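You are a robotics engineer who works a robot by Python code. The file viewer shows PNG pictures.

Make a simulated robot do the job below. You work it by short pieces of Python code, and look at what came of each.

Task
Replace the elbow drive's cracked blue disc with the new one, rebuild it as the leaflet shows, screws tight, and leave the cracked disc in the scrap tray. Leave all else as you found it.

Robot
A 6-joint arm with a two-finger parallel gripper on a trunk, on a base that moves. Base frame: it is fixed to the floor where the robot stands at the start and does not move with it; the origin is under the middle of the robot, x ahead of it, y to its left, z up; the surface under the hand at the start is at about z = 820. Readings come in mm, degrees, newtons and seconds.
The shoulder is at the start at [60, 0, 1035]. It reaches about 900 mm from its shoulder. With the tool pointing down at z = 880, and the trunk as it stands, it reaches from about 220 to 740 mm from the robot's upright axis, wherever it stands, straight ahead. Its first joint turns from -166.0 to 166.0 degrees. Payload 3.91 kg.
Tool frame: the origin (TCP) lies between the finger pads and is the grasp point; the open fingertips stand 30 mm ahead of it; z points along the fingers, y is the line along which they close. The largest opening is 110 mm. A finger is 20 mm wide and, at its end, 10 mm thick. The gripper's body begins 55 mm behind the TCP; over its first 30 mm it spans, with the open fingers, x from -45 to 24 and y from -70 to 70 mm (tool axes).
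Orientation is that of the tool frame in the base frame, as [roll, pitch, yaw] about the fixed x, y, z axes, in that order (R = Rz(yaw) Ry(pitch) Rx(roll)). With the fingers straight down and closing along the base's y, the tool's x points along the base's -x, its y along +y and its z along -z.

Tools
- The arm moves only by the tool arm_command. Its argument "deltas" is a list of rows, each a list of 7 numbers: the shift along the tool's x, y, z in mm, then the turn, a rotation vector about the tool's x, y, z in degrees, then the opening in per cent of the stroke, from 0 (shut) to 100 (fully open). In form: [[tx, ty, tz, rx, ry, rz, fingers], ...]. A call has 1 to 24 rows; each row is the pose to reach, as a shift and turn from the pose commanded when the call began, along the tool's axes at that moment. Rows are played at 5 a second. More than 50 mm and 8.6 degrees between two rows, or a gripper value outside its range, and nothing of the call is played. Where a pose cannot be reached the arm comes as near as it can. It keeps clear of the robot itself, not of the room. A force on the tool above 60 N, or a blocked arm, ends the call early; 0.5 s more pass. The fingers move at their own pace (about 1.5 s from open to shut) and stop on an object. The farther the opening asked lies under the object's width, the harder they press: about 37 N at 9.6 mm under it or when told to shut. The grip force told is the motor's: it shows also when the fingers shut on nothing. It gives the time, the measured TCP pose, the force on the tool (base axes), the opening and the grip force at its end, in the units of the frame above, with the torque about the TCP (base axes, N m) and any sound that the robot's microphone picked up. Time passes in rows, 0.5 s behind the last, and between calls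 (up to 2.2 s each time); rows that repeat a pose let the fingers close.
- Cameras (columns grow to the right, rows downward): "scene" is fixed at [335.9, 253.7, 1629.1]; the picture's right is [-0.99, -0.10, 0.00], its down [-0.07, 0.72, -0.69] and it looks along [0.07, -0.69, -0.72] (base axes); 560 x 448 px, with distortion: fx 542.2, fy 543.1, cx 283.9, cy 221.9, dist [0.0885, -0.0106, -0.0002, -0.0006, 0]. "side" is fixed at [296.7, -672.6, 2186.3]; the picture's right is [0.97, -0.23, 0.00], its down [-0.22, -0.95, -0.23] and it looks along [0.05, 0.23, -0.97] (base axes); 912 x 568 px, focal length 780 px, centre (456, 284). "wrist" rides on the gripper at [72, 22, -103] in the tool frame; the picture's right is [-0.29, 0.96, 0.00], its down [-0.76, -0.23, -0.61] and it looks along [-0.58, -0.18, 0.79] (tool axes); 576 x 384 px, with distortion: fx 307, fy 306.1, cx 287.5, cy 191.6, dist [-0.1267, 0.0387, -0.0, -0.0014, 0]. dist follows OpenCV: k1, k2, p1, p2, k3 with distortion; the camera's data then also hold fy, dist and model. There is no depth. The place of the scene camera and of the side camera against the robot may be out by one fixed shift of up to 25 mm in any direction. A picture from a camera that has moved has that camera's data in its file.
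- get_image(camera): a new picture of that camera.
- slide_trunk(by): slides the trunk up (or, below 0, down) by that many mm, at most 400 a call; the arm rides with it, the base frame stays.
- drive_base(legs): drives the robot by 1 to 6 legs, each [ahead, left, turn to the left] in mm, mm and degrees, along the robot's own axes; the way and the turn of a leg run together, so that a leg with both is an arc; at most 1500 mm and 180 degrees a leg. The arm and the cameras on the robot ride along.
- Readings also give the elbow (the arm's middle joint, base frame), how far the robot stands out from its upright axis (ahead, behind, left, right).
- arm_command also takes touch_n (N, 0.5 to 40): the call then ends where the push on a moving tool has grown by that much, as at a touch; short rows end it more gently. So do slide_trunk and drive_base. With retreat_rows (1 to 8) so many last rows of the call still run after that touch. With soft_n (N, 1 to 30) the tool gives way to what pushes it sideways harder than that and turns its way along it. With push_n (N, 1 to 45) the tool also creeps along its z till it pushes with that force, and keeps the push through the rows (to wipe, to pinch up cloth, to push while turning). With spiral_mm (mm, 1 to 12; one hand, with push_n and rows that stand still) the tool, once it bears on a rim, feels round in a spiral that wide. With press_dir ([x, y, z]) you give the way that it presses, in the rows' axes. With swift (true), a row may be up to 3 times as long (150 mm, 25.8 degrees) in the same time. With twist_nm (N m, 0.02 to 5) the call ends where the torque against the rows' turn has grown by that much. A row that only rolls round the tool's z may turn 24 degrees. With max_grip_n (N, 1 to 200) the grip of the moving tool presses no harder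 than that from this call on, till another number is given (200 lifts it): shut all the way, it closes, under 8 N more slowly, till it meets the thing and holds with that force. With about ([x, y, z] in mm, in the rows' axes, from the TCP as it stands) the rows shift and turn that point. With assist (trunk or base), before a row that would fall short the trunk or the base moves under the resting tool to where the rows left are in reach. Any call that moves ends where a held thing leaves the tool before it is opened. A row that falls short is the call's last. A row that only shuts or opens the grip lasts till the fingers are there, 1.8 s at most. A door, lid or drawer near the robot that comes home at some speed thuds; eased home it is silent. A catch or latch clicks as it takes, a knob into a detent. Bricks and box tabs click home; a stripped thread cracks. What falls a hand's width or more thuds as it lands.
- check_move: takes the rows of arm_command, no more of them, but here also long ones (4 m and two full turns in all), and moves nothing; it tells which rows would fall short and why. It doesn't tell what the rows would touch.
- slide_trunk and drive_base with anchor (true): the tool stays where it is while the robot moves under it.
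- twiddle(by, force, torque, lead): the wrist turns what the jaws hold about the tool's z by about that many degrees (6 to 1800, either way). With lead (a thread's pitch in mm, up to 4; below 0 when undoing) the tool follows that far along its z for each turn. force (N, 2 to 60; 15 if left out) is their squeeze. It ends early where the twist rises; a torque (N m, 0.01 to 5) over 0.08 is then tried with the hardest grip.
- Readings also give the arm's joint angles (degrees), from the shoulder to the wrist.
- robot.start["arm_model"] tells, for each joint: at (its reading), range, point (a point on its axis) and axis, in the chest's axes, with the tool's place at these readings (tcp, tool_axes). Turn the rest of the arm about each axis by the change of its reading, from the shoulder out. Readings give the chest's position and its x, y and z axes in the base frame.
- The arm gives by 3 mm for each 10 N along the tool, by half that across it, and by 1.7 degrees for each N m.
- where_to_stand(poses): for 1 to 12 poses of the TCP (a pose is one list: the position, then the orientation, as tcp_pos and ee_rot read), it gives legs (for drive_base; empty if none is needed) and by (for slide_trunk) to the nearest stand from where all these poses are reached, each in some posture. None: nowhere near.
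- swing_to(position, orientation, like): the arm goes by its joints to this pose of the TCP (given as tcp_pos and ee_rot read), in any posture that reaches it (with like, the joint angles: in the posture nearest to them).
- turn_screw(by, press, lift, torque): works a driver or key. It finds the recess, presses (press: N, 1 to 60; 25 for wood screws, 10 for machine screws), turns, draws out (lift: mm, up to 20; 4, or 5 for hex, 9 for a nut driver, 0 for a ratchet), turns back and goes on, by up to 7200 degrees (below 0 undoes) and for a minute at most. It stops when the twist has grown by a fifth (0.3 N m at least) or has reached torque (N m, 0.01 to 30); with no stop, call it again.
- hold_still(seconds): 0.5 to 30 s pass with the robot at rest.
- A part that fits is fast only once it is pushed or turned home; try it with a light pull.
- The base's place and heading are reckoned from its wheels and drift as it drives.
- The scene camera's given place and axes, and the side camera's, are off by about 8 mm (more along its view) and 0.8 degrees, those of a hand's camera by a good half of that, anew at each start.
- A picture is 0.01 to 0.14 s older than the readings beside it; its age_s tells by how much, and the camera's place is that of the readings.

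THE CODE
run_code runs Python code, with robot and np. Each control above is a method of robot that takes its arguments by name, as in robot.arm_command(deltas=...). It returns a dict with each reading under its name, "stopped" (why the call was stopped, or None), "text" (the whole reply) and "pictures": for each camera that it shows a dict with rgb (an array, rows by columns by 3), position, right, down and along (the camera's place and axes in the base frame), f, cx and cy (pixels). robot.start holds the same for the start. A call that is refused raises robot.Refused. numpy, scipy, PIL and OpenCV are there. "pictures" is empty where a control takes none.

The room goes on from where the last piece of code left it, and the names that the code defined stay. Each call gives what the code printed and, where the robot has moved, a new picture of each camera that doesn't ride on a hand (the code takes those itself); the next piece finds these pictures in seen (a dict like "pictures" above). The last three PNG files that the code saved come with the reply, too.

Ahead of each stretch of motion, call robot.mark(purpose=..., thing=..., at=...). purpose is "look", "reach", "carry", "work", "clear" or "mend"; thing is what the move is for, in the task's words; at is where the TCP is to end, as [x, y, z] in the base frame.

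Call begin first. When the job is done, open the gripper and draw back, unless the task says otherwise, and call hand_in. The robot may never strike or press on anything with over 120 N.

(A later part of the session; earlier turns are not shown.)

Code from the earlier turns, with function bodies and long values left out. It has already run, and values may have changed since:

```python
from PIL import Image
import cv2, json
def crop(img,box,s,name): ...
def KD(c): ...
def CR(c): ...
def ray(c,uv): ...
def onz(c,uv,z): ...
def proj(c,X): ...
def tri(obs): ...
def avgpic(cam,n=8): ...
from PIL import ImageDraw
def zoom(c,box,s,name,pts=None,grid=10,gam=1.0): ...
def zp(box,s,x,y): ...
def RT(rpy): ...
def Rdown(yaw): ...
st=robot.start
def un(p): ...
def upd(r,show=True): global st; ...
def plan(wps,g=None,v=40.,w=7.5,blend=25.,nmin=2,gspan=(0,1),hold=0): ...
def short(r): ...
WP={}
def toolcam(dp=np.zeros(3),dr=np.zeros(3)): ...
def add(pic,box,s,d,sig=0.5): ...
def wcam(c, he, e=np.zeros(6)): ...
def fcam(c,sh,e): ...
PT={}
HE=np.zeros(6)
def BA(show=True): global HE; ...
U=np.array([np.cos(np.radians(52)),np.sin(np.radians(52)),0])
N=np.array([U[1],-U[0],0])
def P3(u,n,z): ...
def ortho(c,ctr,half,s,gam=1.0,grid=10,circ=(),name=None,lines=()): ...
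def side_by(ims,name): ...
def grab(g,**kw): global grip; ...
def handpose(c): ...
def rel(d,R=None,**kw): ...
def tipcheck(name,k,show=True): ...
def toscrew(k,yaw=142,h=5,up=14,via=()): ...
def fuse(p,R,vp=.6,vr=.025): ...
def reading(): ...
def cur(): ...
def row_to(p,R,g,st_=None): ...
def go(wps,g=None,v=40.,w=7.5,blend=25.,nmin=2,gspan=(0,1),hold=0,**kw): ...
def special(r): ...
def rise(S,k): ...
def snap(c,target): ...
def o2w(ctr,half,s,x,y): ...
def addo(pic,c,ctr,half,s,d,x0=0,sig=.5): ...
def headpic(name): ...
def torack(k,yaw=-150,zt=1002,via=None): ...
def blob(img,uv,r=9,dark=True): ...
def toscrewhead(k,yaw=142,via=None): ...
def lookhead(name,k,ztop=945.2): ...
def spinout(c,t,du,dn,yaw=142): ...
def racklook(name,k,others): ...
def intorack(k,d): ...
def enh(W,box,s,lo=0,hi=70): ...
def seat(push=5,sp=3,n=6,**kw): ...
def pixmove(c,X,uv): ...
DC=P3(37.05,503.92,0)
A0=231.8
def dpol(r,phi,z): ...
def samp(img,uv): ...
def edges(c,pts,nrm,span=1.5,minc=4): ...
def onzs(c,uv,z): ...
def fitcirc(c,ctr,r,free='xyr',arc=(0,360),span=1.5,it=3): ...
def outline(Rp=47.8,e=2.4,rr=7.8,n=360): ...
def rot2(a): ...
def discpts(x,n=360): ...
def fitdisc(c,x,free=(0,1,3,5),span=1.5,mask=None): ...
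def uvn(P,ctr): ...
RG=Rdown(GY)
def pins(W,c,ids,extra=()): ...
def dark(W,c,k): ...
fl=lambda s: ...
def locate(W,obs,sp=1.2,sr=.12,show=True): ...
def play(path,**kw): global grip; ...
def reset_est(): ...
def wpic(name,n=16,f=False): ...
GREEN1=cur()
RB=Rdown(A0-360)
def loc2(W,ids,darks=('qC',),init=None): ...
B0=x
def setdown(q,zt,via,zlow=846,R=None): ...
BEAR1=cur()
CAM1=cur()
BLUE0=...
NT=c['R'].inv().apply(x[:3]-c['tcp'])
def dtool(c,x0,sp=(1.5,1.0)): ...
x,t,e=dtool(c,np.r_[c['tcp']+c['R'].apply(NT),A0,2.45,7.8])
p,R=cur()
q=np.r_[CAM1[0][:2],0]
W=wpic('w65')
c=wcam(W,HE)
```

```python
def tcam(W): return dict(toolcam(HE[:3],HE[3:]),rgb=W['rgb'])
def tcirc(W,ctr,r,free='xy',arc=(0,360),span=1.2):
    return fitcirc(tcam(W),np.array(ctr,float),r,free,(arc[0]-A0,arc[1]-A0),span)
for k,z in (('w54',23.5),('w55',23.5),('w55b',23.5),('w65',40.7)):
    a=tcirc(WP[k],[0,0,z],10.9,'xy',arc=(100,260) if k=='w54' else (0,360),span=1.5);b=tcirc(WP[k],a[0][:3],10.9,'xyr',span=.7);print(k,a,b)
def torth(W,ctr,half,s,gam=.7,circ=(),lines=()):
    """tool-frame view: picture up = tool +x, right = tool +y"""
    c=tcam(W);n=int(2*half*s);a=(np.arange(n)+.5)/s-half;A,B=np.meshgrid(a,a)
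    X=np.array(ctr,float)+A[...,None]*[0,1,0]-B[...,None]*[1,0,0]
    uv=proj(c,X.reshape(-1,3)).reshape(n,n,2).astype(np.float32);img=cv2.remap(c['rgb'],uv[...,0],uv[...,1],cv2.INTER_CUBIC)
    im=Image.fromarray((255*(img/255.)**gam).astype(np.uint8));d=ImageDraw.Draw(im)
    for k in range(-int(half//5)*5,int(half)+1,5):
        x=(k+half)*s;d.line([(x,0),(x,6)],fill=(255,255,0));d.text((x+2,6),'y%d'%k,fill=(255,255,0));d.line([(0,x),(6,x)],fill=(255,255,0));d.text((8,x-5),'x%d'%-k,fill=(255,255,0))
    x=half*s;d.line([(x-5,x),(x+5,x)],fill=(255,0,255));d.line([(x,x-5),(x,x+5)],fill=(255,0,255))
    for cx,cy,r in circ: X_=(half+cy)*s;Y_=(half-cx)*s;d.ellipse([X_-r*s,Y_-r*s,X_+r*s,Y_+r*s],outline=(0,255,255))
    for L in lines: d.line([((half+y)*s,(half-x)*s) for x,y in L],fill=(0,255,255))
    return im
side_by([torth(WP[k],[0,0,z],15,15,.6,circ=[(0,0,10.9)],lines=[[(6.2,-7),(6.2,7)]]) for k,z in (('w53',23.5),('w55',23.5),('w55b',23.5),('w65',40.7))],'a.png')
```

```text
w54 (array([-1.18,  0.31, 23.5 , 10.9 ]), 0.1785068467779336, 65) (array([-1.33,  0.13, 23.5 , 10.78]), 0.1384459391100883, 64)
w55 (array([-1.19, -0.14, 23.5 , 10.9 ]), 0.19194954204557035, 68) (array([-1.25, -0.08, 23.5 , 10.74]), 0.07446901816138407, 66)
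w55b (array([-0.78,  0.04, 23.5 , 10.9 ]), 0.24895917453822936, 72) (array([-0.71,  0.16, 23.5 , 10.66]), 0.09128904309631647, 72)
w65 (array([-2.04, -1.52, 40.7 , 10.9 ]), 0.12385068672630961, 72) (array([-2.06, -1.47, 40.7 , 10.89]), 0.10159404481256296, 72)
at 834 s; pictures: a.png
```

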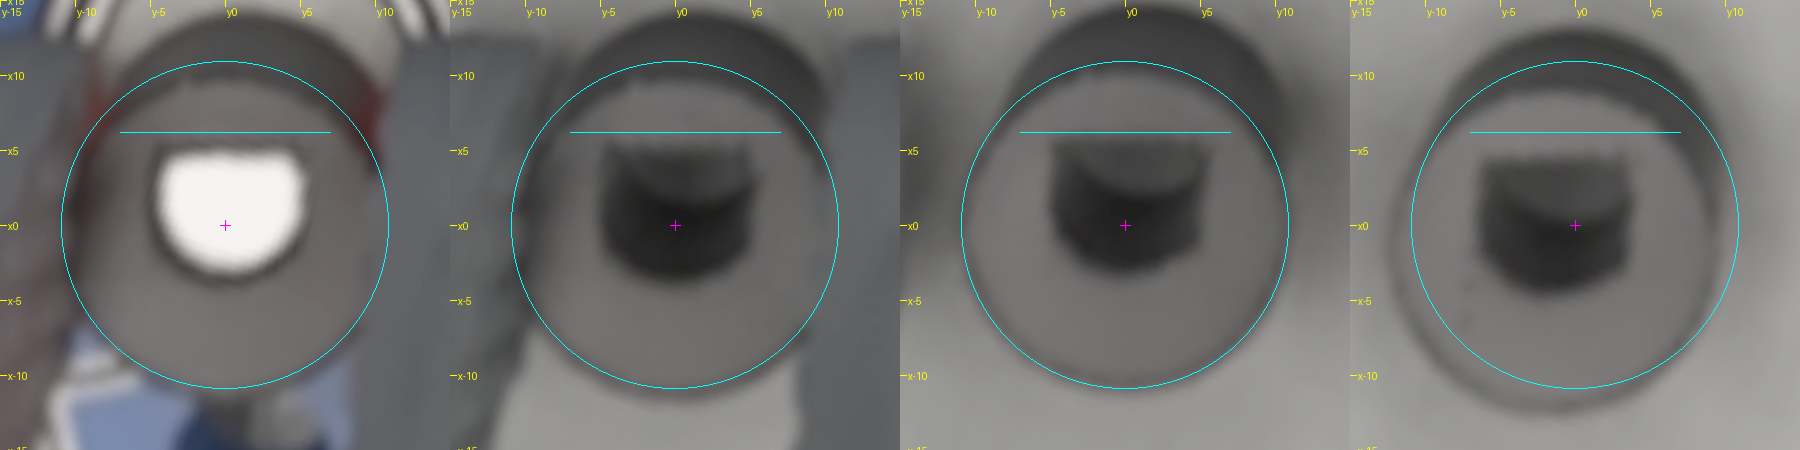

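```python
p,R=cur();q=p+R.apply([-1.2,-1.4,0])
r=go([(q-[0,0,5],RB),(np.r_[q[:2],851.4],None)],g=28,v=5,blend=2,touch_n=3)
grab(4)
W=wpic('w66')
a=tcirc(W,[0,0,24.3],10.8,'xy',span=1.8);a=tcirc(W,a[0][:3],10.8,'xyr',span=.7);print(a)
side_by([torth(WP[k],[0,0,z],15,15,.6,circ=[(0,0,10.9)],lines=[[(6.2,-7),(6.2,7)]]) for k,z in (('w55',23.5),('w66',24.3))],'a.png')
c53=loc2(WP['w53'],[0,1,6],darks=('qC',));print(c53['R'].apply([-1.25,0.1,23.5])+c53['tcp']-DC, un(c53['R'].apply([-1.25,0.1,23.5])+c53['tcp']-DC))
```

```text
t 835.4 tcp [347.1, -484.4, 851.9] [179.9, 0.0, -128.2] F [0.6, -0.3, -0.6] M [0.03, 0.02, -0.01] gap 30.5 0.0 J [24.1, 48.8, 0.0, 81.5, -0.1, 49.8, -112.8] stopped: None
   > joints allow a turn about the tool's z of: [280.0, -60.0]
   reading-aim [0.92 0.4  0.5 ] [ 0.06  0.08 -0.  ]
t 836.0 tcp [347.6, -484.0, 852.3] [179.9, 0.0, -128.2] F [0.9, 0.3, 0.3] M [0.03, 0.03, 0.01] gap 20.4 37.0 J [24.0, 48.8, 0.0, 81.5, -0.1, 49.9, -112.7] stopped: None
   > mean force: [0.24, 0.15, -0.2]
   > joints allow a turn about the tool's z of: [280.0, -60.0]
(array([-0.05, -0.01, 24.3 , 10.7 ]), 0.052331115044712995, 64)
pose fix [-0.13 -1.33 -0.08  0.01  0.01 -0.25] res [ 0.88 -0.    0.07 -0.57 -0.32  1.04 -0.61 -0.24]
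pose fix [-0.13 -1.33 -0.09  0.01  0.01 -0.25] res [ 0.89 -0.01  0.07 -0.56 -0.33  1.04 -0.61 -0.24]
hand [ 421.5  -279.84  946.69] [ 179.8     0.05 -128.37] reading [ 421.4 -278.5  947.2] camread [ 421.85 -278.52  946.37] est [ 421.71 -277.79  946.6 ]
[  2.24   2.31 923.19] [  3.2    0.34 923.19]
at 836 s; pictures: scene, side, a.png
```

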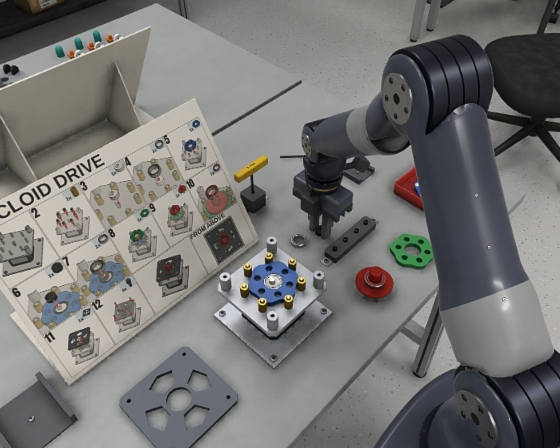

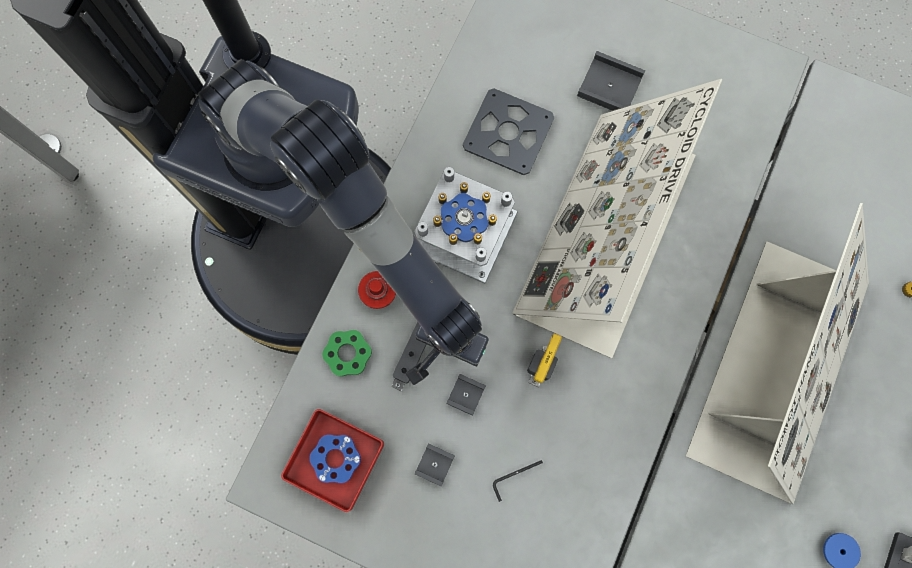

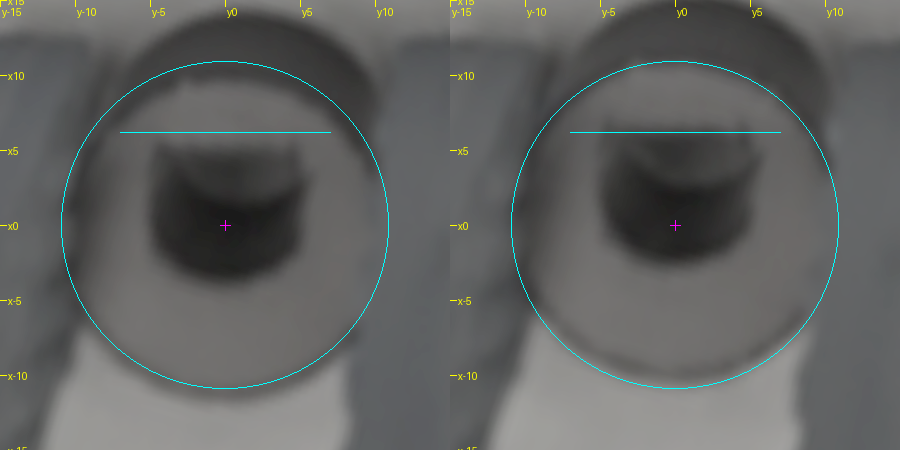

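```python
CT=a[0][:3].copy()
p,R=cur();q=np.array([422.3,-277.4,0])
robot.mark(purpose='carry',thing='black cam onto the shaft',at=[422,-279,947])
go([(p+[0,0,60],None),(P3(-100,555,992),None),(q+[0,0,992],RB),(q+[0,0,969],None)],v=34,blend=15)
go([(q+[0,0,961],None)],v=3,hold=1)
W=wpic('w67');c=loc2(W,[0,1,3,4,6]);
x,e,n=fitdisc(c,B0,(0,1,2,3));print('blue',un(x[:3]-DC),x[3]-A0,e,n)
X=c['tcp']+c['R'].apply(CT);print('cam',un(X-DC))
c54=loc2(WP['w54'],[0,1,3,4,6]);x,e,n=fitdisc(c54,B0,(0,1,2,3));print('blue',un(x[:3]-DC),x[3]-A0,e,n);print('cam then',un(c54['R'].apply([-1.25,0.1,23.5])+c54['tcp']-DC))
side_by([zoom(WP[k],(235,85,365,205),6.5,'a.png',grid=10,gam=.7) for k in ('w54','w67')],'a.png')
```

```text
t 839.0 tcp [423.7, -278.7, 967.8] [179.9, 0.0, -128.2] F [-0.9, 0.6, 0.3] M [-0.02, 0.0, -0.01] gap 20.3 37.3 J [-1.5, 23.8, 0.0, 98.9, 0.0, 57.5, -87.3] stopped: None
   > joints allow a turn about the tool's z of: [260.0, -80.0]
   reading-aim [ 1.4 -1.3 -1.2] [ 0.06  0.08 -0.  ]
t 840.3 tcp [422.8, -276.8, 961.3] [179.9, 0.0, -128.2] F [-0.3, 0.8, -0.4] M [-0.01, 0.01, -0.03] gap 20.3 36.7 J [-1.6, 24.5, 0.0, 99.5, 0.0, 56.2, -87.2] stopped: None
   > joints allow a turn about the tool's z of: [260.0, -80.0]
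   reading-aim [0.5 0.6 0.3] [ 0.06  0.07 -0.  ]
pose fix [-0.92 -1.69 -0.    0.04  0.04 -0.22] res [ 0.4   0.32  0.09 -0.73 -0.8  -1.54  1.93  4.77 -0.38  0.39 -0.35 -0.33]
pose fix [-0.91 -1.69 -0.01  0.04  0.04 -0.23] res [ 0.45  0.34  0.08 -0.73 -0.79 -1.54  1.55  5.09 -0.38  0.36 -0.36 -0.33]
hand [ 421.69 -279.24  960.78] [ 179.81    0.11 -128.37] reading [ 422.8 -276.8  961.3] camread [ 422.39 -278.3   960.29] est [ 422.39 -277.29  961.05]
blue [ -3.37   0.39 914.31] -0.034923265863483266 0.14676274724319632 152
cam [  2.62   0.22 936.48]
pose fix [-0.9  -1.3   0.83  0.03  0.03 -0.13] res [ 0.53  0.02  0.04 -0.49 -0.62 -1.48  2.1   4.74 -0.44  0.43 -0.41 -0.12]
pose fix [-0.9  -1.29  0.85  0.03  0.03 -0.13] res [ 0.53  0.02  0.04 -0.49 -0.63 -1.5   2.78  6.01 -0.45  0.44 -0.41 -0.13]
hand [ 421.51 -279.86  962.77] [ 179.74    0.1  -128.3 ] reading [ 422.3 -278.3  962.2] camread [ 422.52 -278.84  961.64] est [ 421.81 -277.88  963.35]
blue [ -2.68  -0.26 914.1 ] -0.011851481091071037 0.1497757748554015 153
cam then [  3.21   0.33 939.28]
at 840 s; pictures: scene, side, a.png
```

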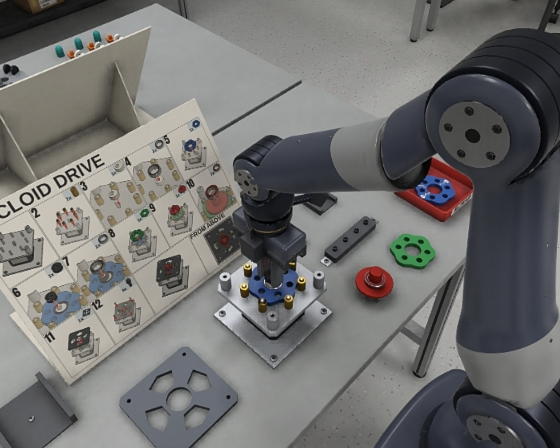

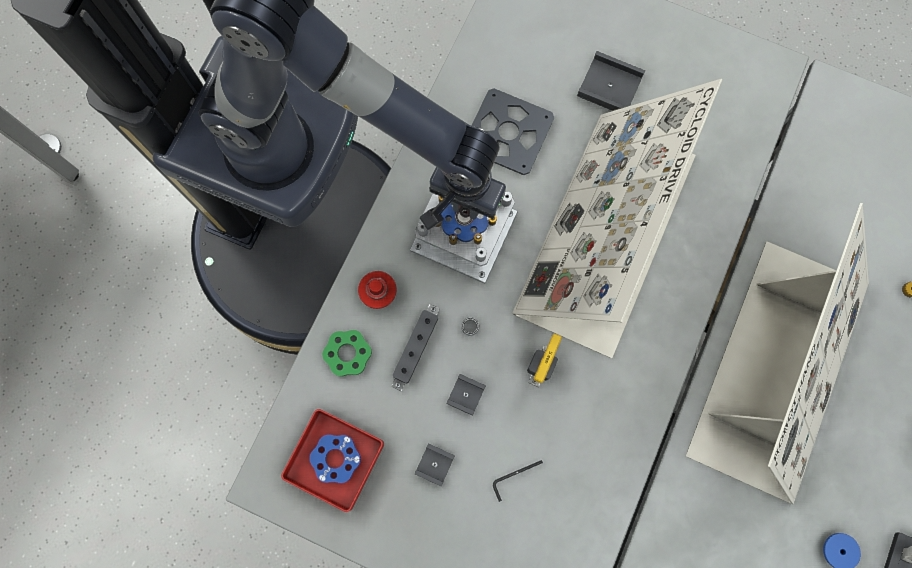

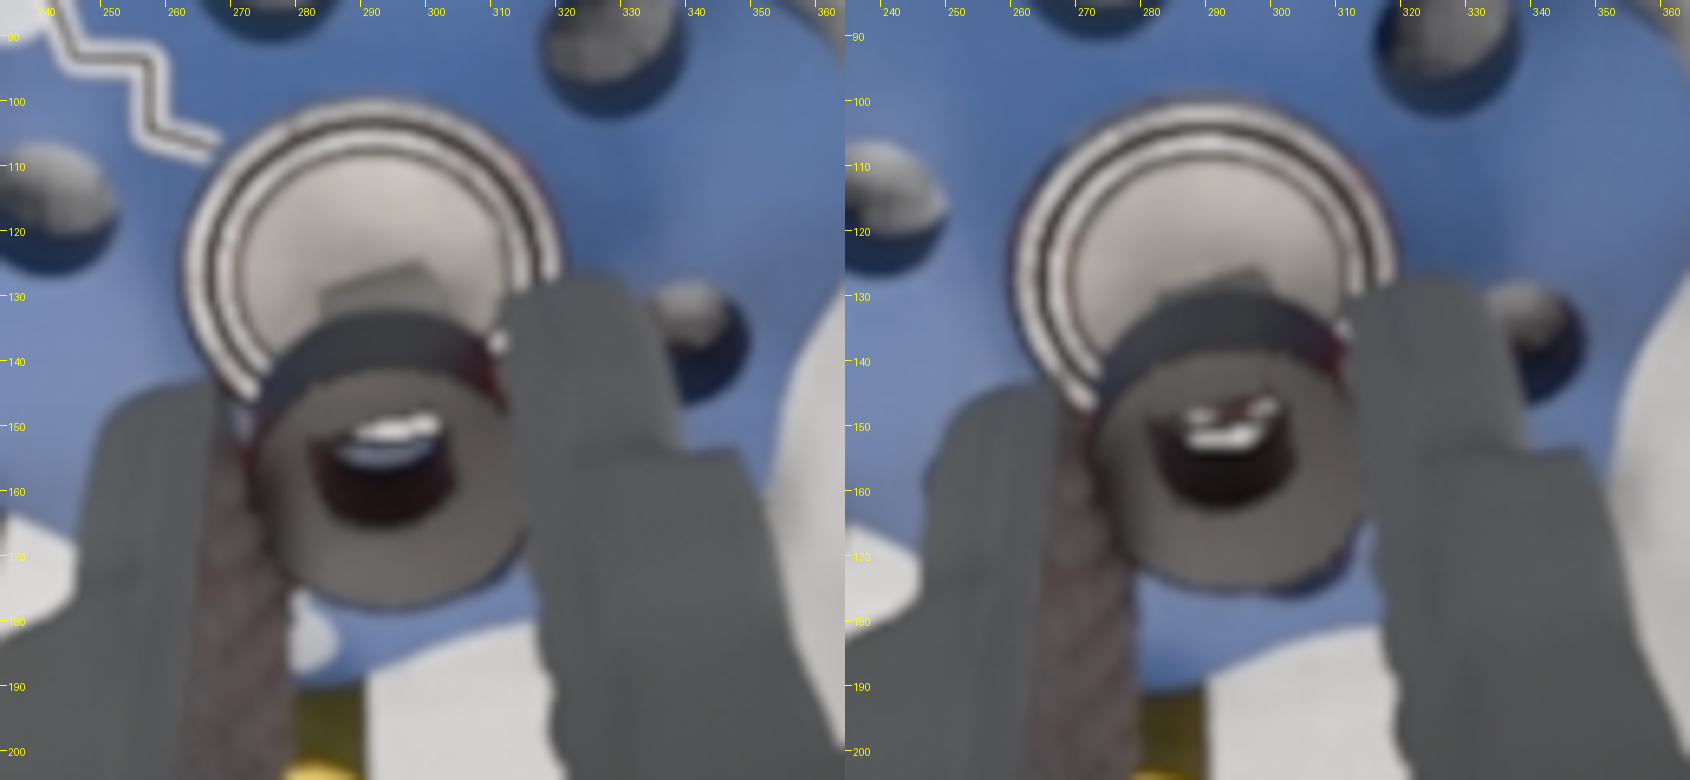

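```python
rel(0.5*U+0.5*N-[0,0,2],v=2)
r=seat(push=6,sp=2)
W=wpic('w68')
side_by([zoom(WP[k],(235,85,365,205),6.5,'a.png',grid=10,gam=.7) for k in ('w53','w68')],'a.png')
```

```text
t 841.5 tcp [422.3, -277.2, 958.8] [179.9, 0.0, -128.1] F [0.6, -0.5, 0.3] M [-0.03, 0.01, -0.01] gap 20.3 37.2 J [-1.6, 24.6, 0.0, 99.7, 0.0, 55.8, -87.2] stopped: None
   > joints allow a turn about the tool's z of: [260.0, -80.0]
   reading-aim [-0.79  0.01 -0.25] [0.05 0.07 0.1 ]
t 848.4 tcp [421.8, -276.9, 947.4] [-180.0, 0.8, -128.2] F [0.9, 3.1, 1.7] M [0.08, -0.05, -0.03] gap 20.3 37.0 J [-1.0, 25.7, 0.0, 100.6, 1.0, 53.5, -88.3] stopped: stopped in row 6: it sank and bears again, or is held from two sides; the commanded pose is now the measured one
   > mean force: [-0.79, 0.66, 4.81]
   > joints allow a turn about the tool's z of: [260.0, -80.0]
   > the tool went since the first touch: [-0.6, -0.4, 0.1]
   > stopped in row 6: it sank and bears again, or is held from two sides; the commanded pose is now the measured one
at 848 s; pictures: scene, side, a.png
```

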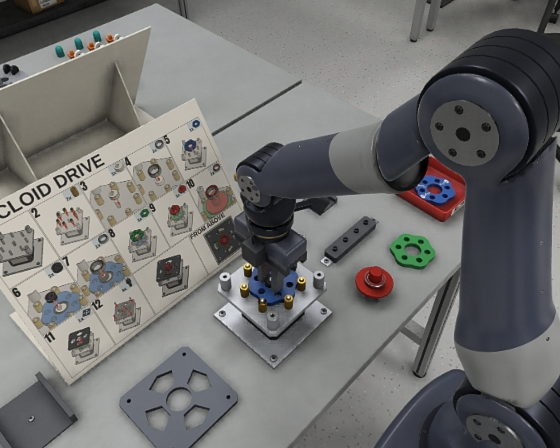

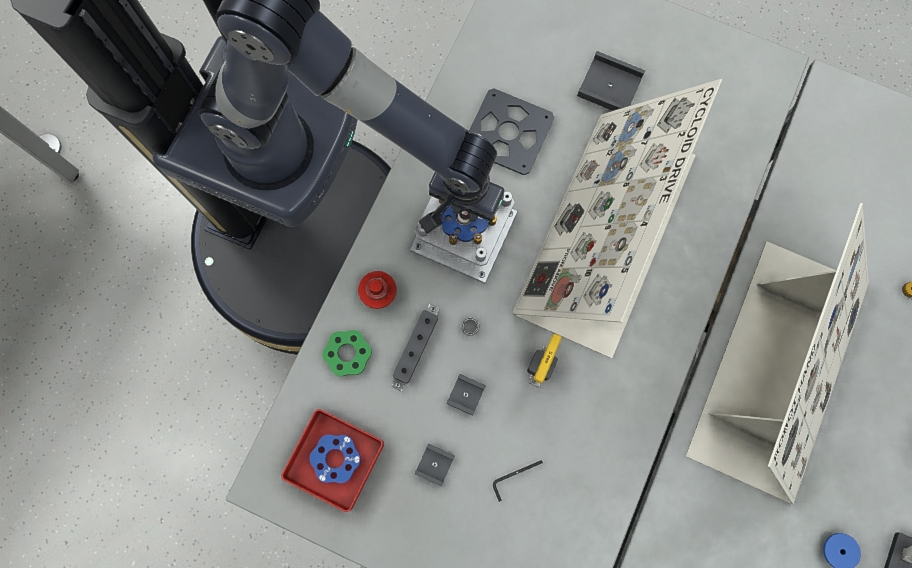

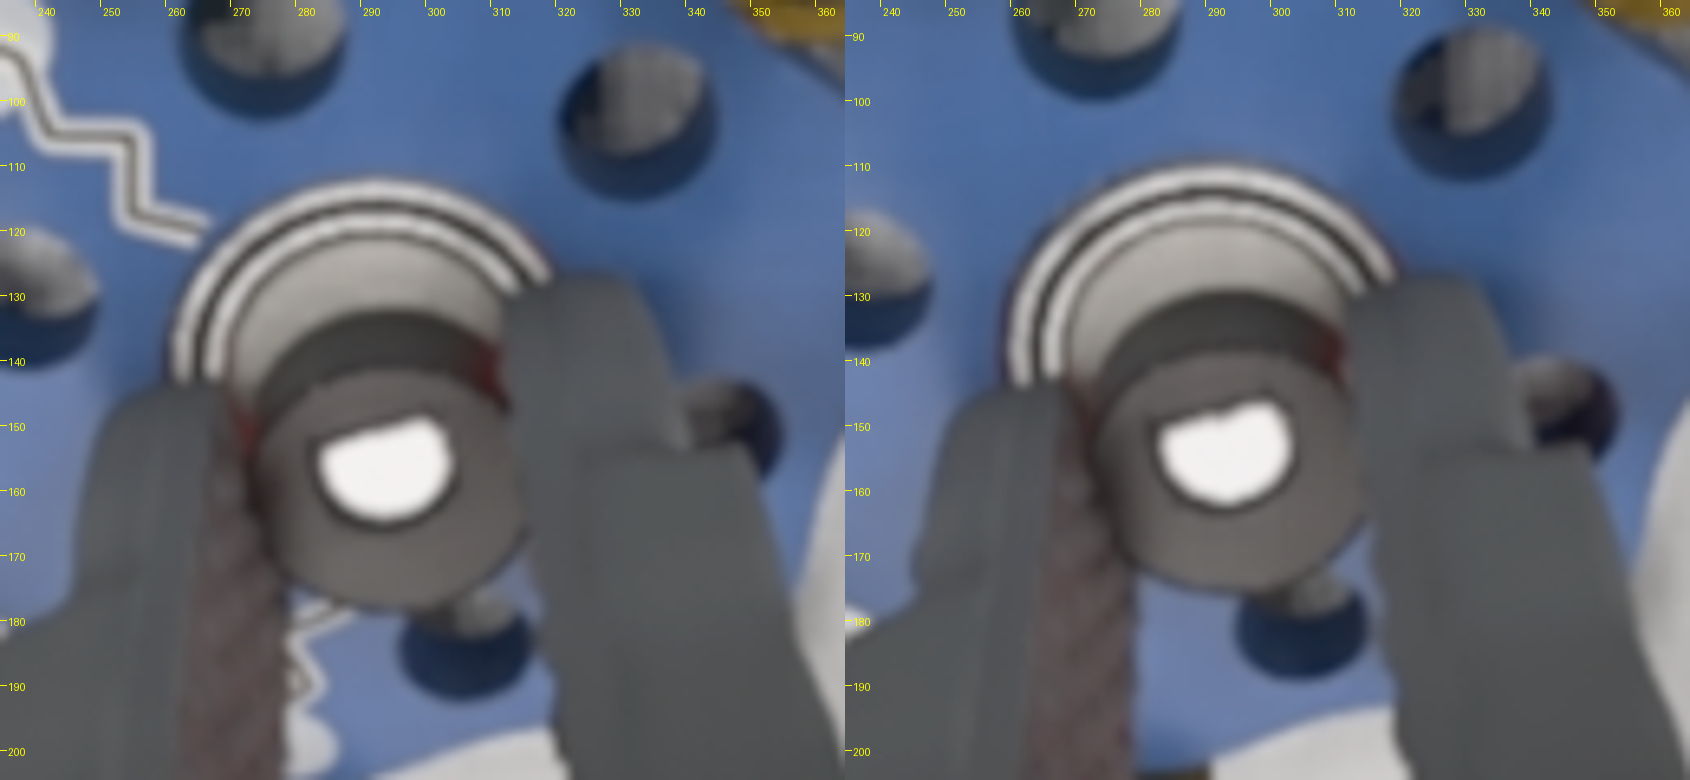

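```python
p,R=cur();robot.mark(purpose='clear',thing='black cam',at=[float(p[0]),float(p[1]),990]);grab(30)
q=np.r_[BEAR1[0][:2],0]
robot.mark(purpose='reach',thing='upper disc bearing',at=[float(q[0]),float(q[1]),852])
go([(np.r_[p[:2],992],RB),(P3(-85,570,992),None),(q+[0,0,925],RB),(q+[0,0,868],None)],g=39,gspan=(.15,1),v=36,blend=15,hold=2)
W=wpic('w69')
for k,z in (('w50',23.6),('w51',23.6),('w69',40.3)):
    a=tcirc(WP[k],[0,0,z],15.6,'xy',span=1.0 if k!='w69' else 2.5);a=tcirc(WP[k],a[0][:3],15.6,'xy',span=1.0);b=tcirc(WP[k],a[0][:3],11.3,'xyr',span=.7);print(k,a,b)
side_by([torth(WP[k],[0,0,z],20,12,.7,circ=[(0,0,15.7),(0,0,11.2)]) for k,z in (('w50',23.6),('w51',23.6),('w69',40.3))],'a.png')
```

```text
t 848.9 tcp [421.3, -278.6, 947.6] [-180.0, 0.8, -128.2] F [0.2, -0.5, -0.9] M [0.02, 0.03, 0.02] gap 33.2 0.1 J [-0.9, 25.8, 0.0, 100.6, 1.0, 53.5, -88.4] stopped: None
   > mean force: [0.37, 0.63, 0.03]
   > joints allow a turn about the tool's z of: [260.0, -80.0]
t 851.9 tcp [387.1, -456.7, 867.8] [-180.0, -0.2, -128.3] F [-0.1, -0.3, -0.2] M [0.01, 0.0, 0.0] gap 43.3 0.0 J [18.3, 46.6, 0.0, 82.0, -0.1, 51.2, -106.9] stopped: None
   > mean force: [-0.37, -0.05, -0.12]
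   > joints allow a turn about the tool's z of: [280.0, -60.0]
   reading-aim [-0.07 -1.97 -0.2 ] [-0.16  0.12 -0.1 ]
w50 (array([-1.26,  0.32, 23.6 , 15.6 ]), 0.10784915041435372, 70) (array([-1.02,  0.24, 23.6 , 11.46]), 0.04363941387114689, 72)
w51 (array([-1.26,  0.24, 23.6 , 15.6 ]), 0.17468385823961707, 72) (array([-1.02,  0.2 , 23.6 , 11.49]), 0.04457971643558967, 72)
w69 (array([-0.88, -2.23, 40.3 , 15.6 ]), 0.3089173964574421, 72) (array([-0.98, -2.05, 40.3 , 11.64]), 0.2344231886630519, 66)
at 852 s; pictures: scene, side, a.png
```

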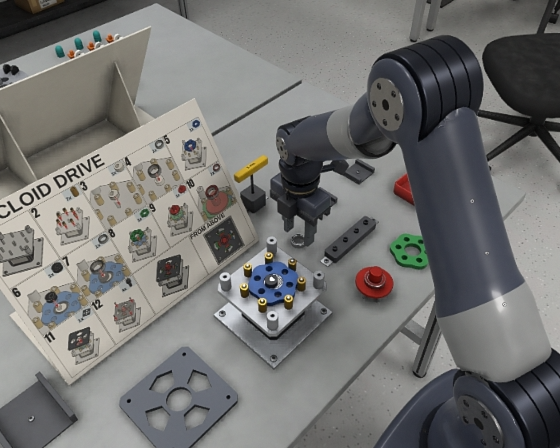

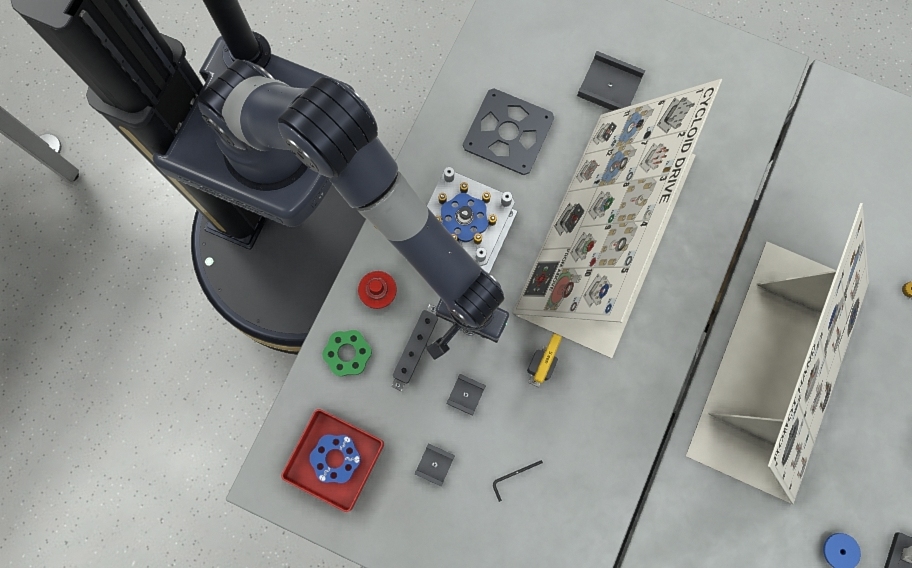

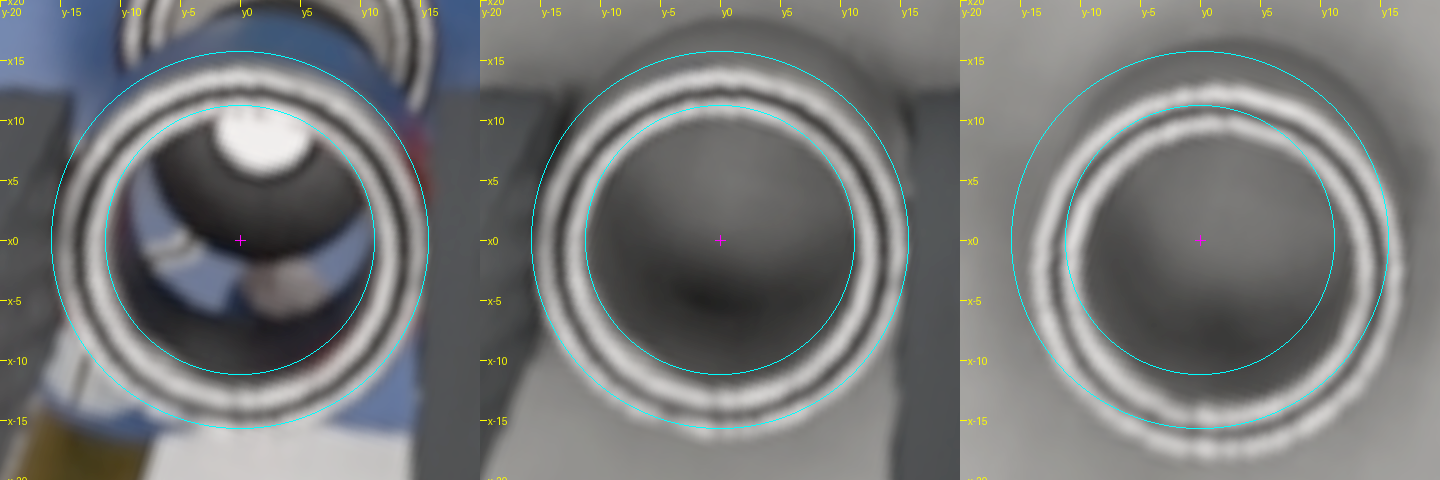

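```python
p,R=cur();q=p+R.apply([-1.4,0.9,0])
r=go([(q-[0,0,5],RB),(np.r_[q[:2],851.6],None)],g=37,v=5,blend=2,touch_n=3)
grab(10)
W=wpic('w70')
def ringfit(W,z,x0=(0,0)):
    c=tcam(W);a=np.linspace(0,2*np.pi,90,endpoint=False);best=None
    def score(x):
        s=0
        for r,w in ((12.1,1),(13.3,-1.4),(14.5,1),(10.3,-.6)):
            s+=w*samp(c['rgb'],proj(c,np.c_[x[0]+r*np.cos(a),x[1]+r*np.sin(a),0*a+z])).mean()
        return s
    g=np.arange(-4,4.01,.4);b=max(((score((x0[0]+i,x0[1]+j)),x0[0]+i,x0[1]+j) for i in g for j in g))
    g=np.arange(-.4,.41,.05);b=max(((score((b[1]+i,b[2]+j)),b[1]+i,b[2]+j) for i in g for j in g));return np.array([b[1],b[2],z])
zb=23.6+(st['tcp_pos'][2]-851.3)*.5
BT=ringfit(W,24.0);print(BT,ringfit(WP['w50'],23.6),ringfit(WP['w69'],40.3))
p,R=cur();q=np.array([422.3,-277.6,0])-RB.apply([BT[0],BT[1],0])
robot.mark(purpose='carry',thing='upper disc bearing onto the black cam',at=[422,-279,947])
go([(p+[0,0,60],None),(P3(-85,570,992),None),(q+[0,0,992],RB),(q+[0,0,969],None)],v=34,blend=15)
go([(q+[0,0,961],None)],v=3,hold=1)
W=wpic('w71');c=loc2(W,[0,1,3,6]);
x,e,n=fitdisc(c,B0,(0,1,2,3));print('blue',un(x[:3]-DC),x[3]-A0,e,n)
print('bearing',un(c['tcp']+c['R'].apply(ringfit(W,24.0))-DC))
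for k in ('w49','w50'):
    cc=loc2(WP[k],[0,1,6]);print(k,'bearing then',un(cc['tcp']+cc['R'].apply(ringfit(WP[k],23.6))-DC))
side_by([zoom(WP[k],(220,70,380,210),5.5,'a.png',grid=20,gam=.8) for k in ('w50','w71')],'a.png')
```

```text
t 854.1 tcp [386.4, -455.8, 851.1] [-180.0, -0.2, -128.3] F [-0.3, -0.6, 0.8] M [0.01, 0.02, 0.0] gap 40.4 0.1 J [18.1, 48.2, 0.0, 82.5, -0.2, 49.1, -106.7] stopped: None
   > joints allow a turn about the tool's z of: [280.0, -60.0]
   reading-aim [-0.91 -2.17 -0.5 ] [-0.16  0.12 -0.1 ]
t 854.9 tcp [386.5, -454.1, 851.7] [-180.0, -0.2, -128.3] F [-0.1, -1.0, 0.7] M [-0.01, -0.02, 0.0] gap 30.8 36.3 J [18.1, 48.2, 0.0, 82.7, -0.2, 49.0, -106.7] stopped: None
   > mean force: [0.23, -0.1, 0.32]
   > joints allow a turn about the tool's z of: [280.0, -60.0]
[-1.4  0.1 24. ] [-1.1   0.15 23.6 ] [-2.6  1.5 40.3]
t 857.7 tcp [421.3, -278.1, 969.1] [-180.0, -0.2, -128.3] F [-0.3, -0.1, -0.7] M [0.03, 0.04, 0.01] gap 30.8 37.1 J [-1.4, 23.3, 0.0, 99.3, -0.2, 57.3, -87.2] stopped: None
   > joints allow a turn about the tool's z of: [260.0, -80.0]
   reading-aim [-0.21  0.66  0.1 ] [-0.16  0.12 -0.1 ]
t 859.0 tcp [420.7, -278.6, 962.0] [179.9, -0.2, -128.3] F [0.1, 0.3, -0.2] M [-0.01, 0.01, 0.01] gap 30.8 37.2 J [-1.4, 24.1, 0.0, 99.8, -0.2, 56.1, -87.2] stopped: None
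   > joints allow a turn about the tool's z of: [260.0, -80.0]
   reading-aim [-0.81  0.16  1.  ] [-0.07  0.18 -0.08]
pose fix [-0.6  -1.68 -0.22 -0.03  0.05 -0.11] res [ 0.29  0.12 -0.06 -0.32  0.02 -0.8   0.16  0.81 -0.65 -0.09]
pose fix [-0.6  -1.68 -0.22 -0.03  0.05 -0.11] res [ 0.29  0.12 -0.06 -0.32  0.02 -0.8   0.16  0.81 -0.65 -0.09]
hand [ 420.7  -280.14  961.8 ] [ 179.93   -0.15 -128.42] reading [ 420.7 -278.6  962. ] camread [ 421.91 -278.31  962.02] est [ 421.36 -278.73  961.19]
blue [ -3.06   0.07 914.04] 0.06927805211194027 0.1731652910622343 153
bearing [  2.55  -0.1  937.79]
pose fix [ 0.06 -1.82  0.77 -0.    0.01 -0.24] res [ 0.97  0.04 -0.04 -0.57 -0.23  0.9  -0.66 -0.22]
pose fix [ 0.06 -1.82  0.78 -0.    0.01 -0.24] res [ 0.96  0.04 -0.04 -0.57 -0.23  0.91 -0.66 -0.22]
hand [ 420.73 -279.65  947.63] [ 179.8     0.28 -128.37] reading [ 420.9 -278.1  947.2] camread [ 420.45 -277.56  946.5 ] est [ 420.46 -278.1   947.42]
w49 bearing then [  2.83  -0.43 924.04]
pose fix [-0.03 -1.63 -0.03 -0.    0.01 -0.15] res [ 0.83  0.03 -0.03 -0.49 -0.29  0.68 -0.47 -0.2 ]
pose fix [-0.   -1.64 -0.11 -0.    0.01 -0.15] res [ 0.9   0.03 -0.01 -0.46 -0.33  0.63 -0.48 -0.2 ]
hand [ 420.76 -279.98  963.06] [ 179.74    0.28 -128.26] reading [ 420.4 -277.7  963.2] camread [ 421.13 -278.97  963.15] est [ 420.45 -278.02  964.19]
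w50 bearing then [  2.59  -0.24 939.47]
at 859 s; pictures: scene, side, a.png
```

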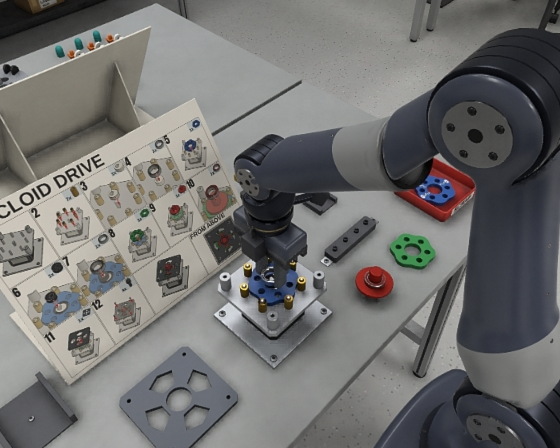

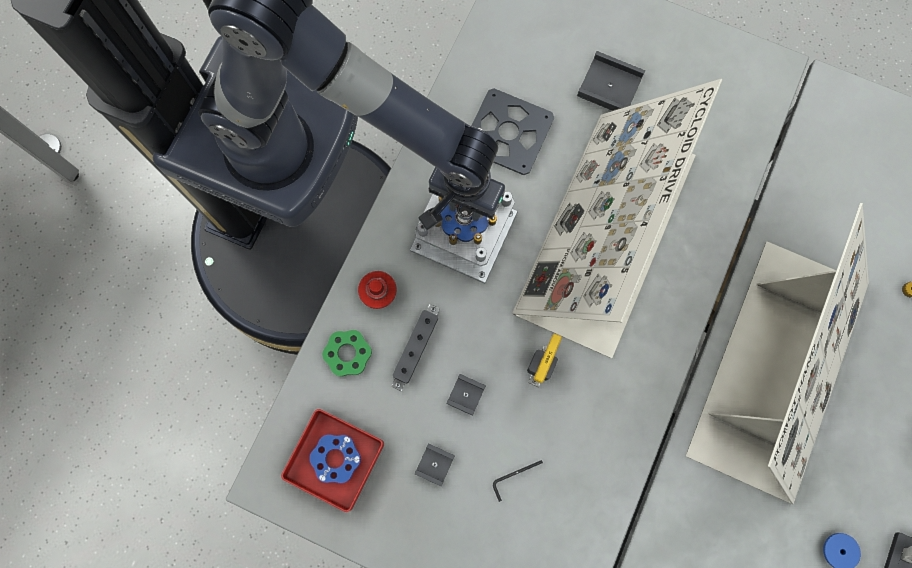

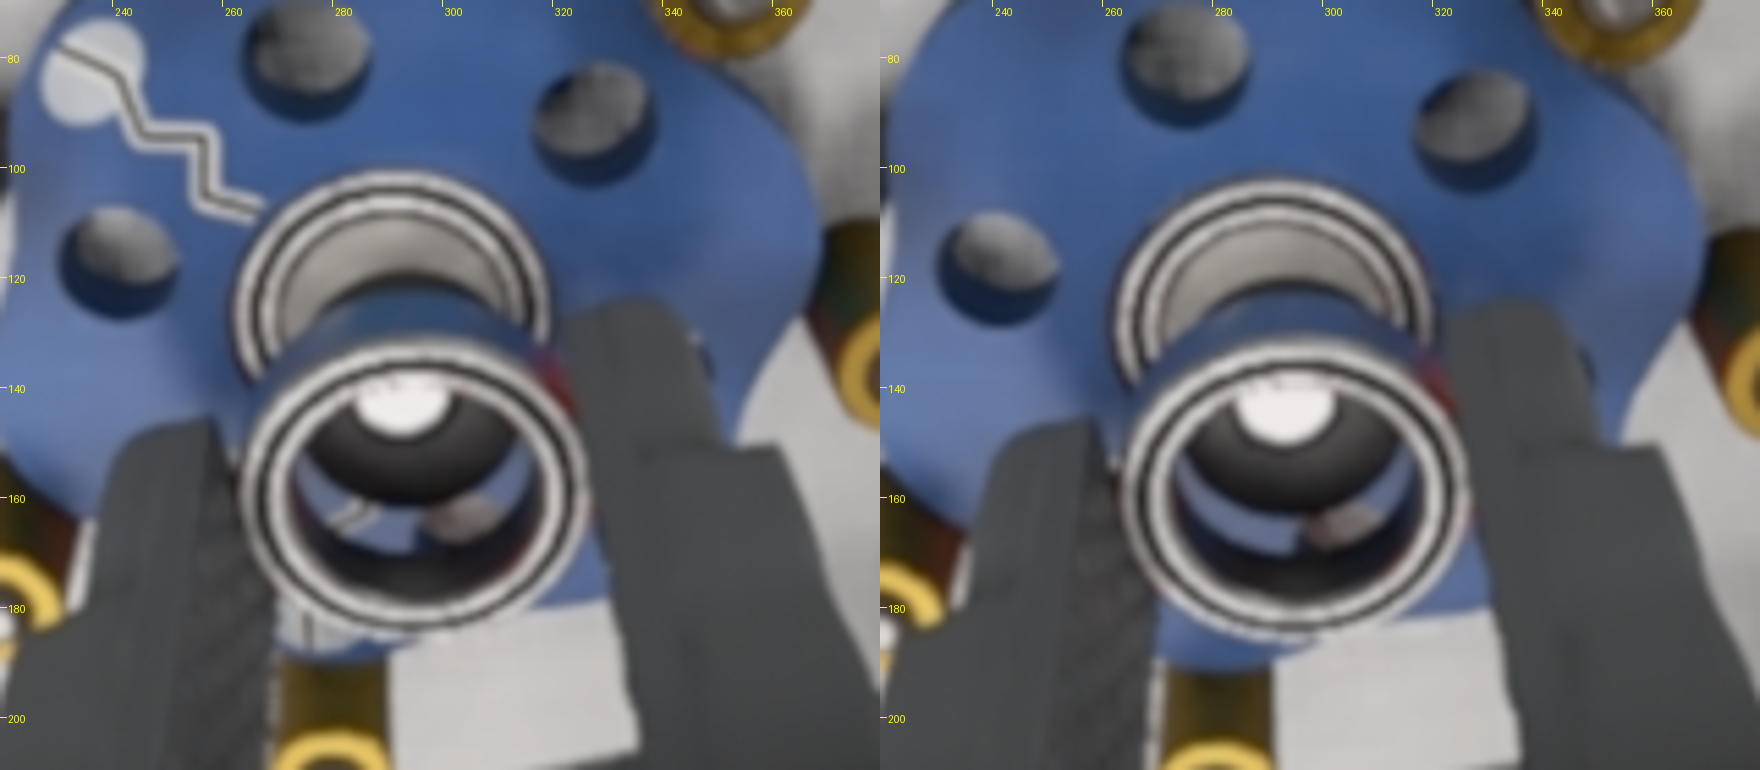

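```python
p,R=cur();q=p+0.15*U-0.2*N
r=go([(np.r_[q[:2],943],None)],v=3,touch_n=4)
W=wpic('w72')
side_by([zoom(WP[k],(220,70,380,210),5.5,'a.png',grid=20,gam=.8) for k in ('w49','w72')],'a.png')
```

```text
t 861.3 tcp [420.2, -278.8, 947.8] [-180.0, -0.2, -128.3] F [0.4, -1.0, 1.7] M [-0.02, -0.02, -0.03] gap 30.8 36.9 J [-1.4, 25.6, 0.0, 100.6, -0.2, 53.6, -87.2] stopped: stopped in row 9: the force on the tool changed by as much as was asked; the commanded pose now lies on the row's line, as far along as the tool got
   > joints allow a turn about the tool's z of: [260.0, -80.0]
   > stopped in row 9: the force on the tool changed by as much as was asked; the commanded pose now lies on the row's line, as far along as the tool got
at 861 s; pictures: scene, side, a.png
```

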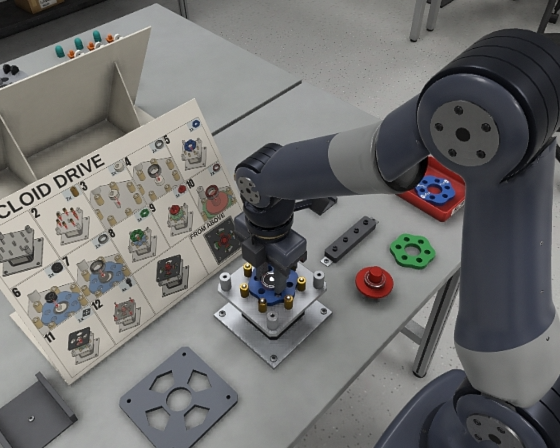

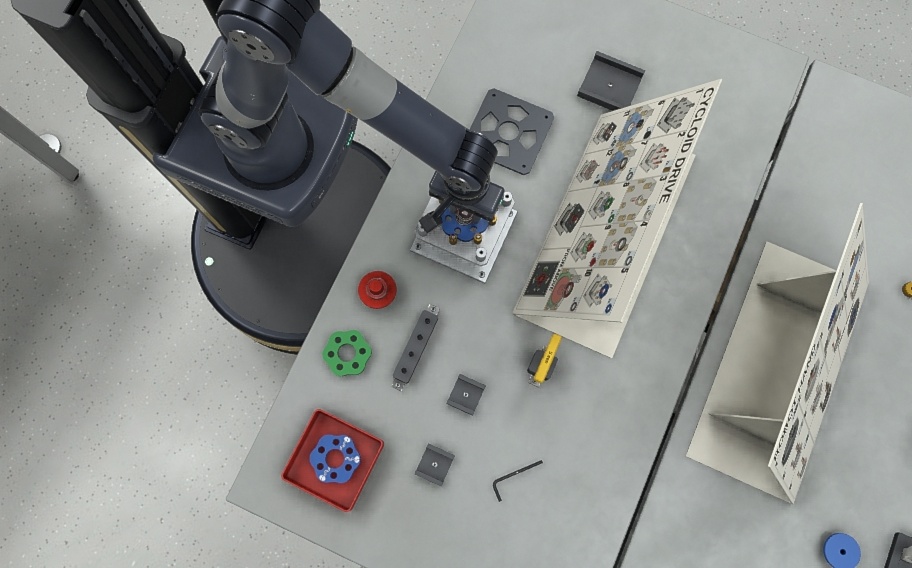

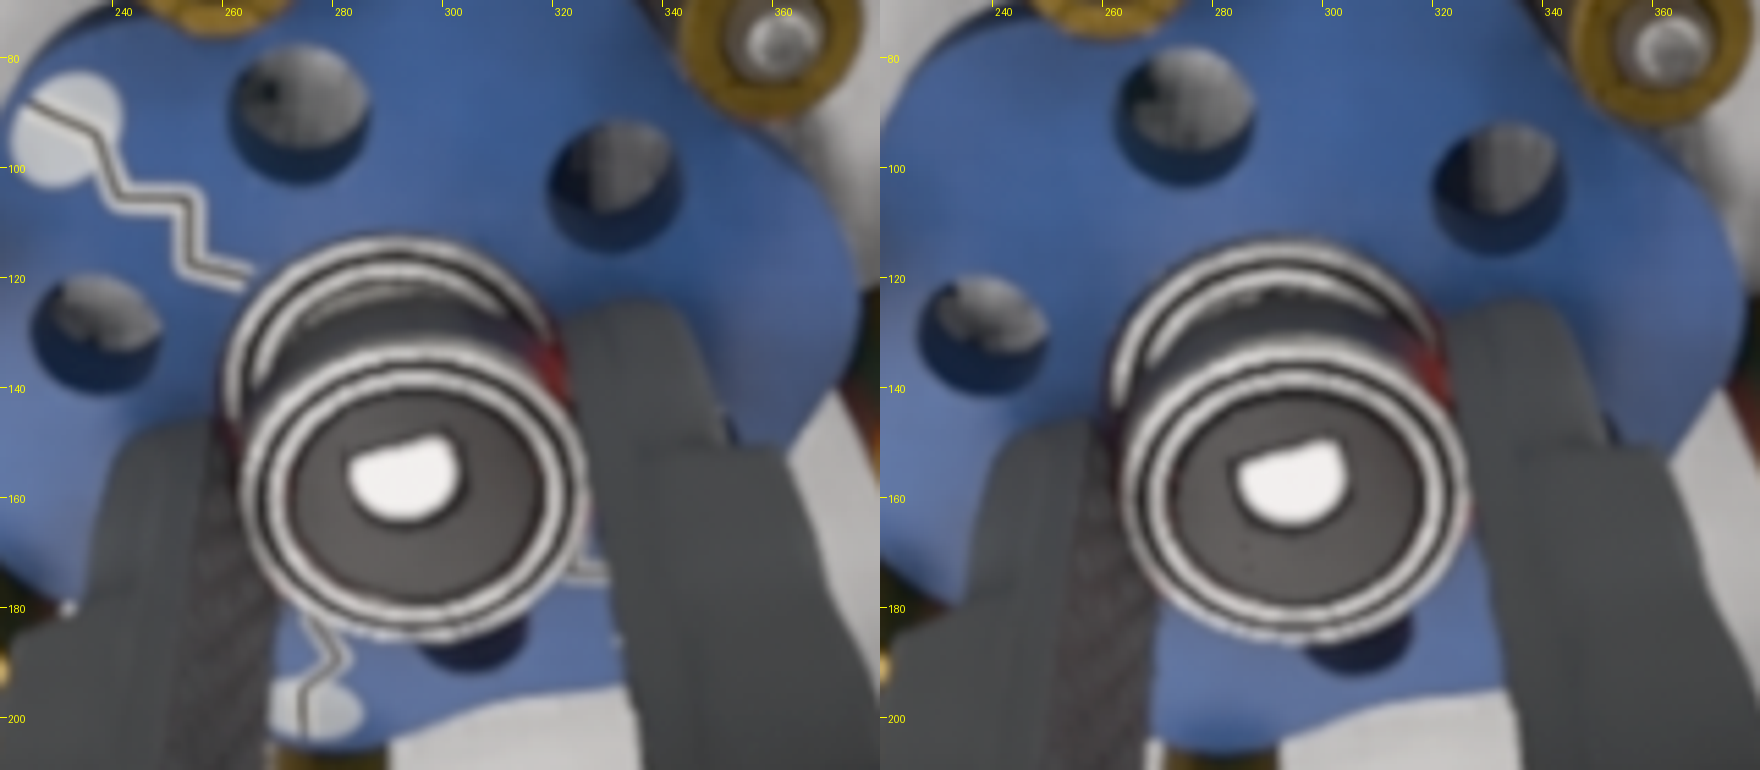

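```python
p,R=cur();robot.mark(purpose='clear',thing='upper disc bearing',at=[float(p[0]),float(p[1]),990]);grab(39)
q=np.r_[GREEN1[0][:2],0]
robot.mark(purpose='reach',thing='green disc',at=[float(q[0]),float(q[1]),853])
go([(np.r_[p[:2],992],RB),(P3(-100,445,992),Rdown(-142)),(q+[0,0,935],RG),(q+[0,0,870],None)],g=86,gspan=(.15,1),v=36,blend=15,hold=2)
W=wpic('w73')
def tdisc(W,x0,sp=(3,1.5,1.0),free=(0,1,2,3)):
    """disc outline fitted in the tool frame: x,y,z of the top's middle, angle of a valley"""
    x=np.r_[x0,2.45,7.8].astype(float)
    for s in sp: x,e,n=fitdisc(tcam(W),x,free,span=s)
    return x[:4],round(e,2),n
for k,z in (('w45',24),('w46',24),('w47',24),('w73',41.5)): print(k,tdisc(WP[k],[6.5,0,z,-25.3+60],sp=(3,1.5,1) if k=='w73' else (1.5,1)))
zoom(W,(130,0,470,260),3,'a.png',grid=20,gam=.8)
```

```text
t 861.8 tcp [421.1, -278.7, 948.1] [-180.0, -0.2, -128.2] F [-0.3, -0.7, 0.2] M [-0.01, 0.0, 0.05] gap 42.6 0.0 J [-1.4, 25.8, 0.0, 100.6, -0.2, 53.5, -87.1] stopped: None
   > mean force: [0.18, -0.06, 1.02]
   > joints allow a turn about the tool's z of: [260.0, -80.0]
t 865.1 tcp [172.6, -445.2, 870.4] [-179.8, 0.1, -153.6] F [-0.2, -0.7, -0.3] M [-0.01, -0.01, 0.0] gap 94.1 0.1 J [43.8, 36.6, 0.0, 101.5, 0.3, 41.8, -107.4] stopped: None
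   > mean force: [0.07, 0.06, -0.46]
   > joints allow a turn about the tool's z of: [280.0, -60.0]
   reading-aim [0.34 0.28 0.4 ] [-0.14 -0.18  0.31]
w45 (array([ 7.18,  0.55, 20.49, 43.56]), 0.48, 141)
w46 (array([ 4.71,  1.17, 25.13, 42.9 ]), 0.35, 120)
w47 (array([ 7.9 ,  0.66, 23.03, 40.45]), 0.34, 115)
w73 (array([ 5.9 , -2.12, 50.53, 34.85]), 0.34, 104)
at 865 s; pictures: scene, side, a.png
```

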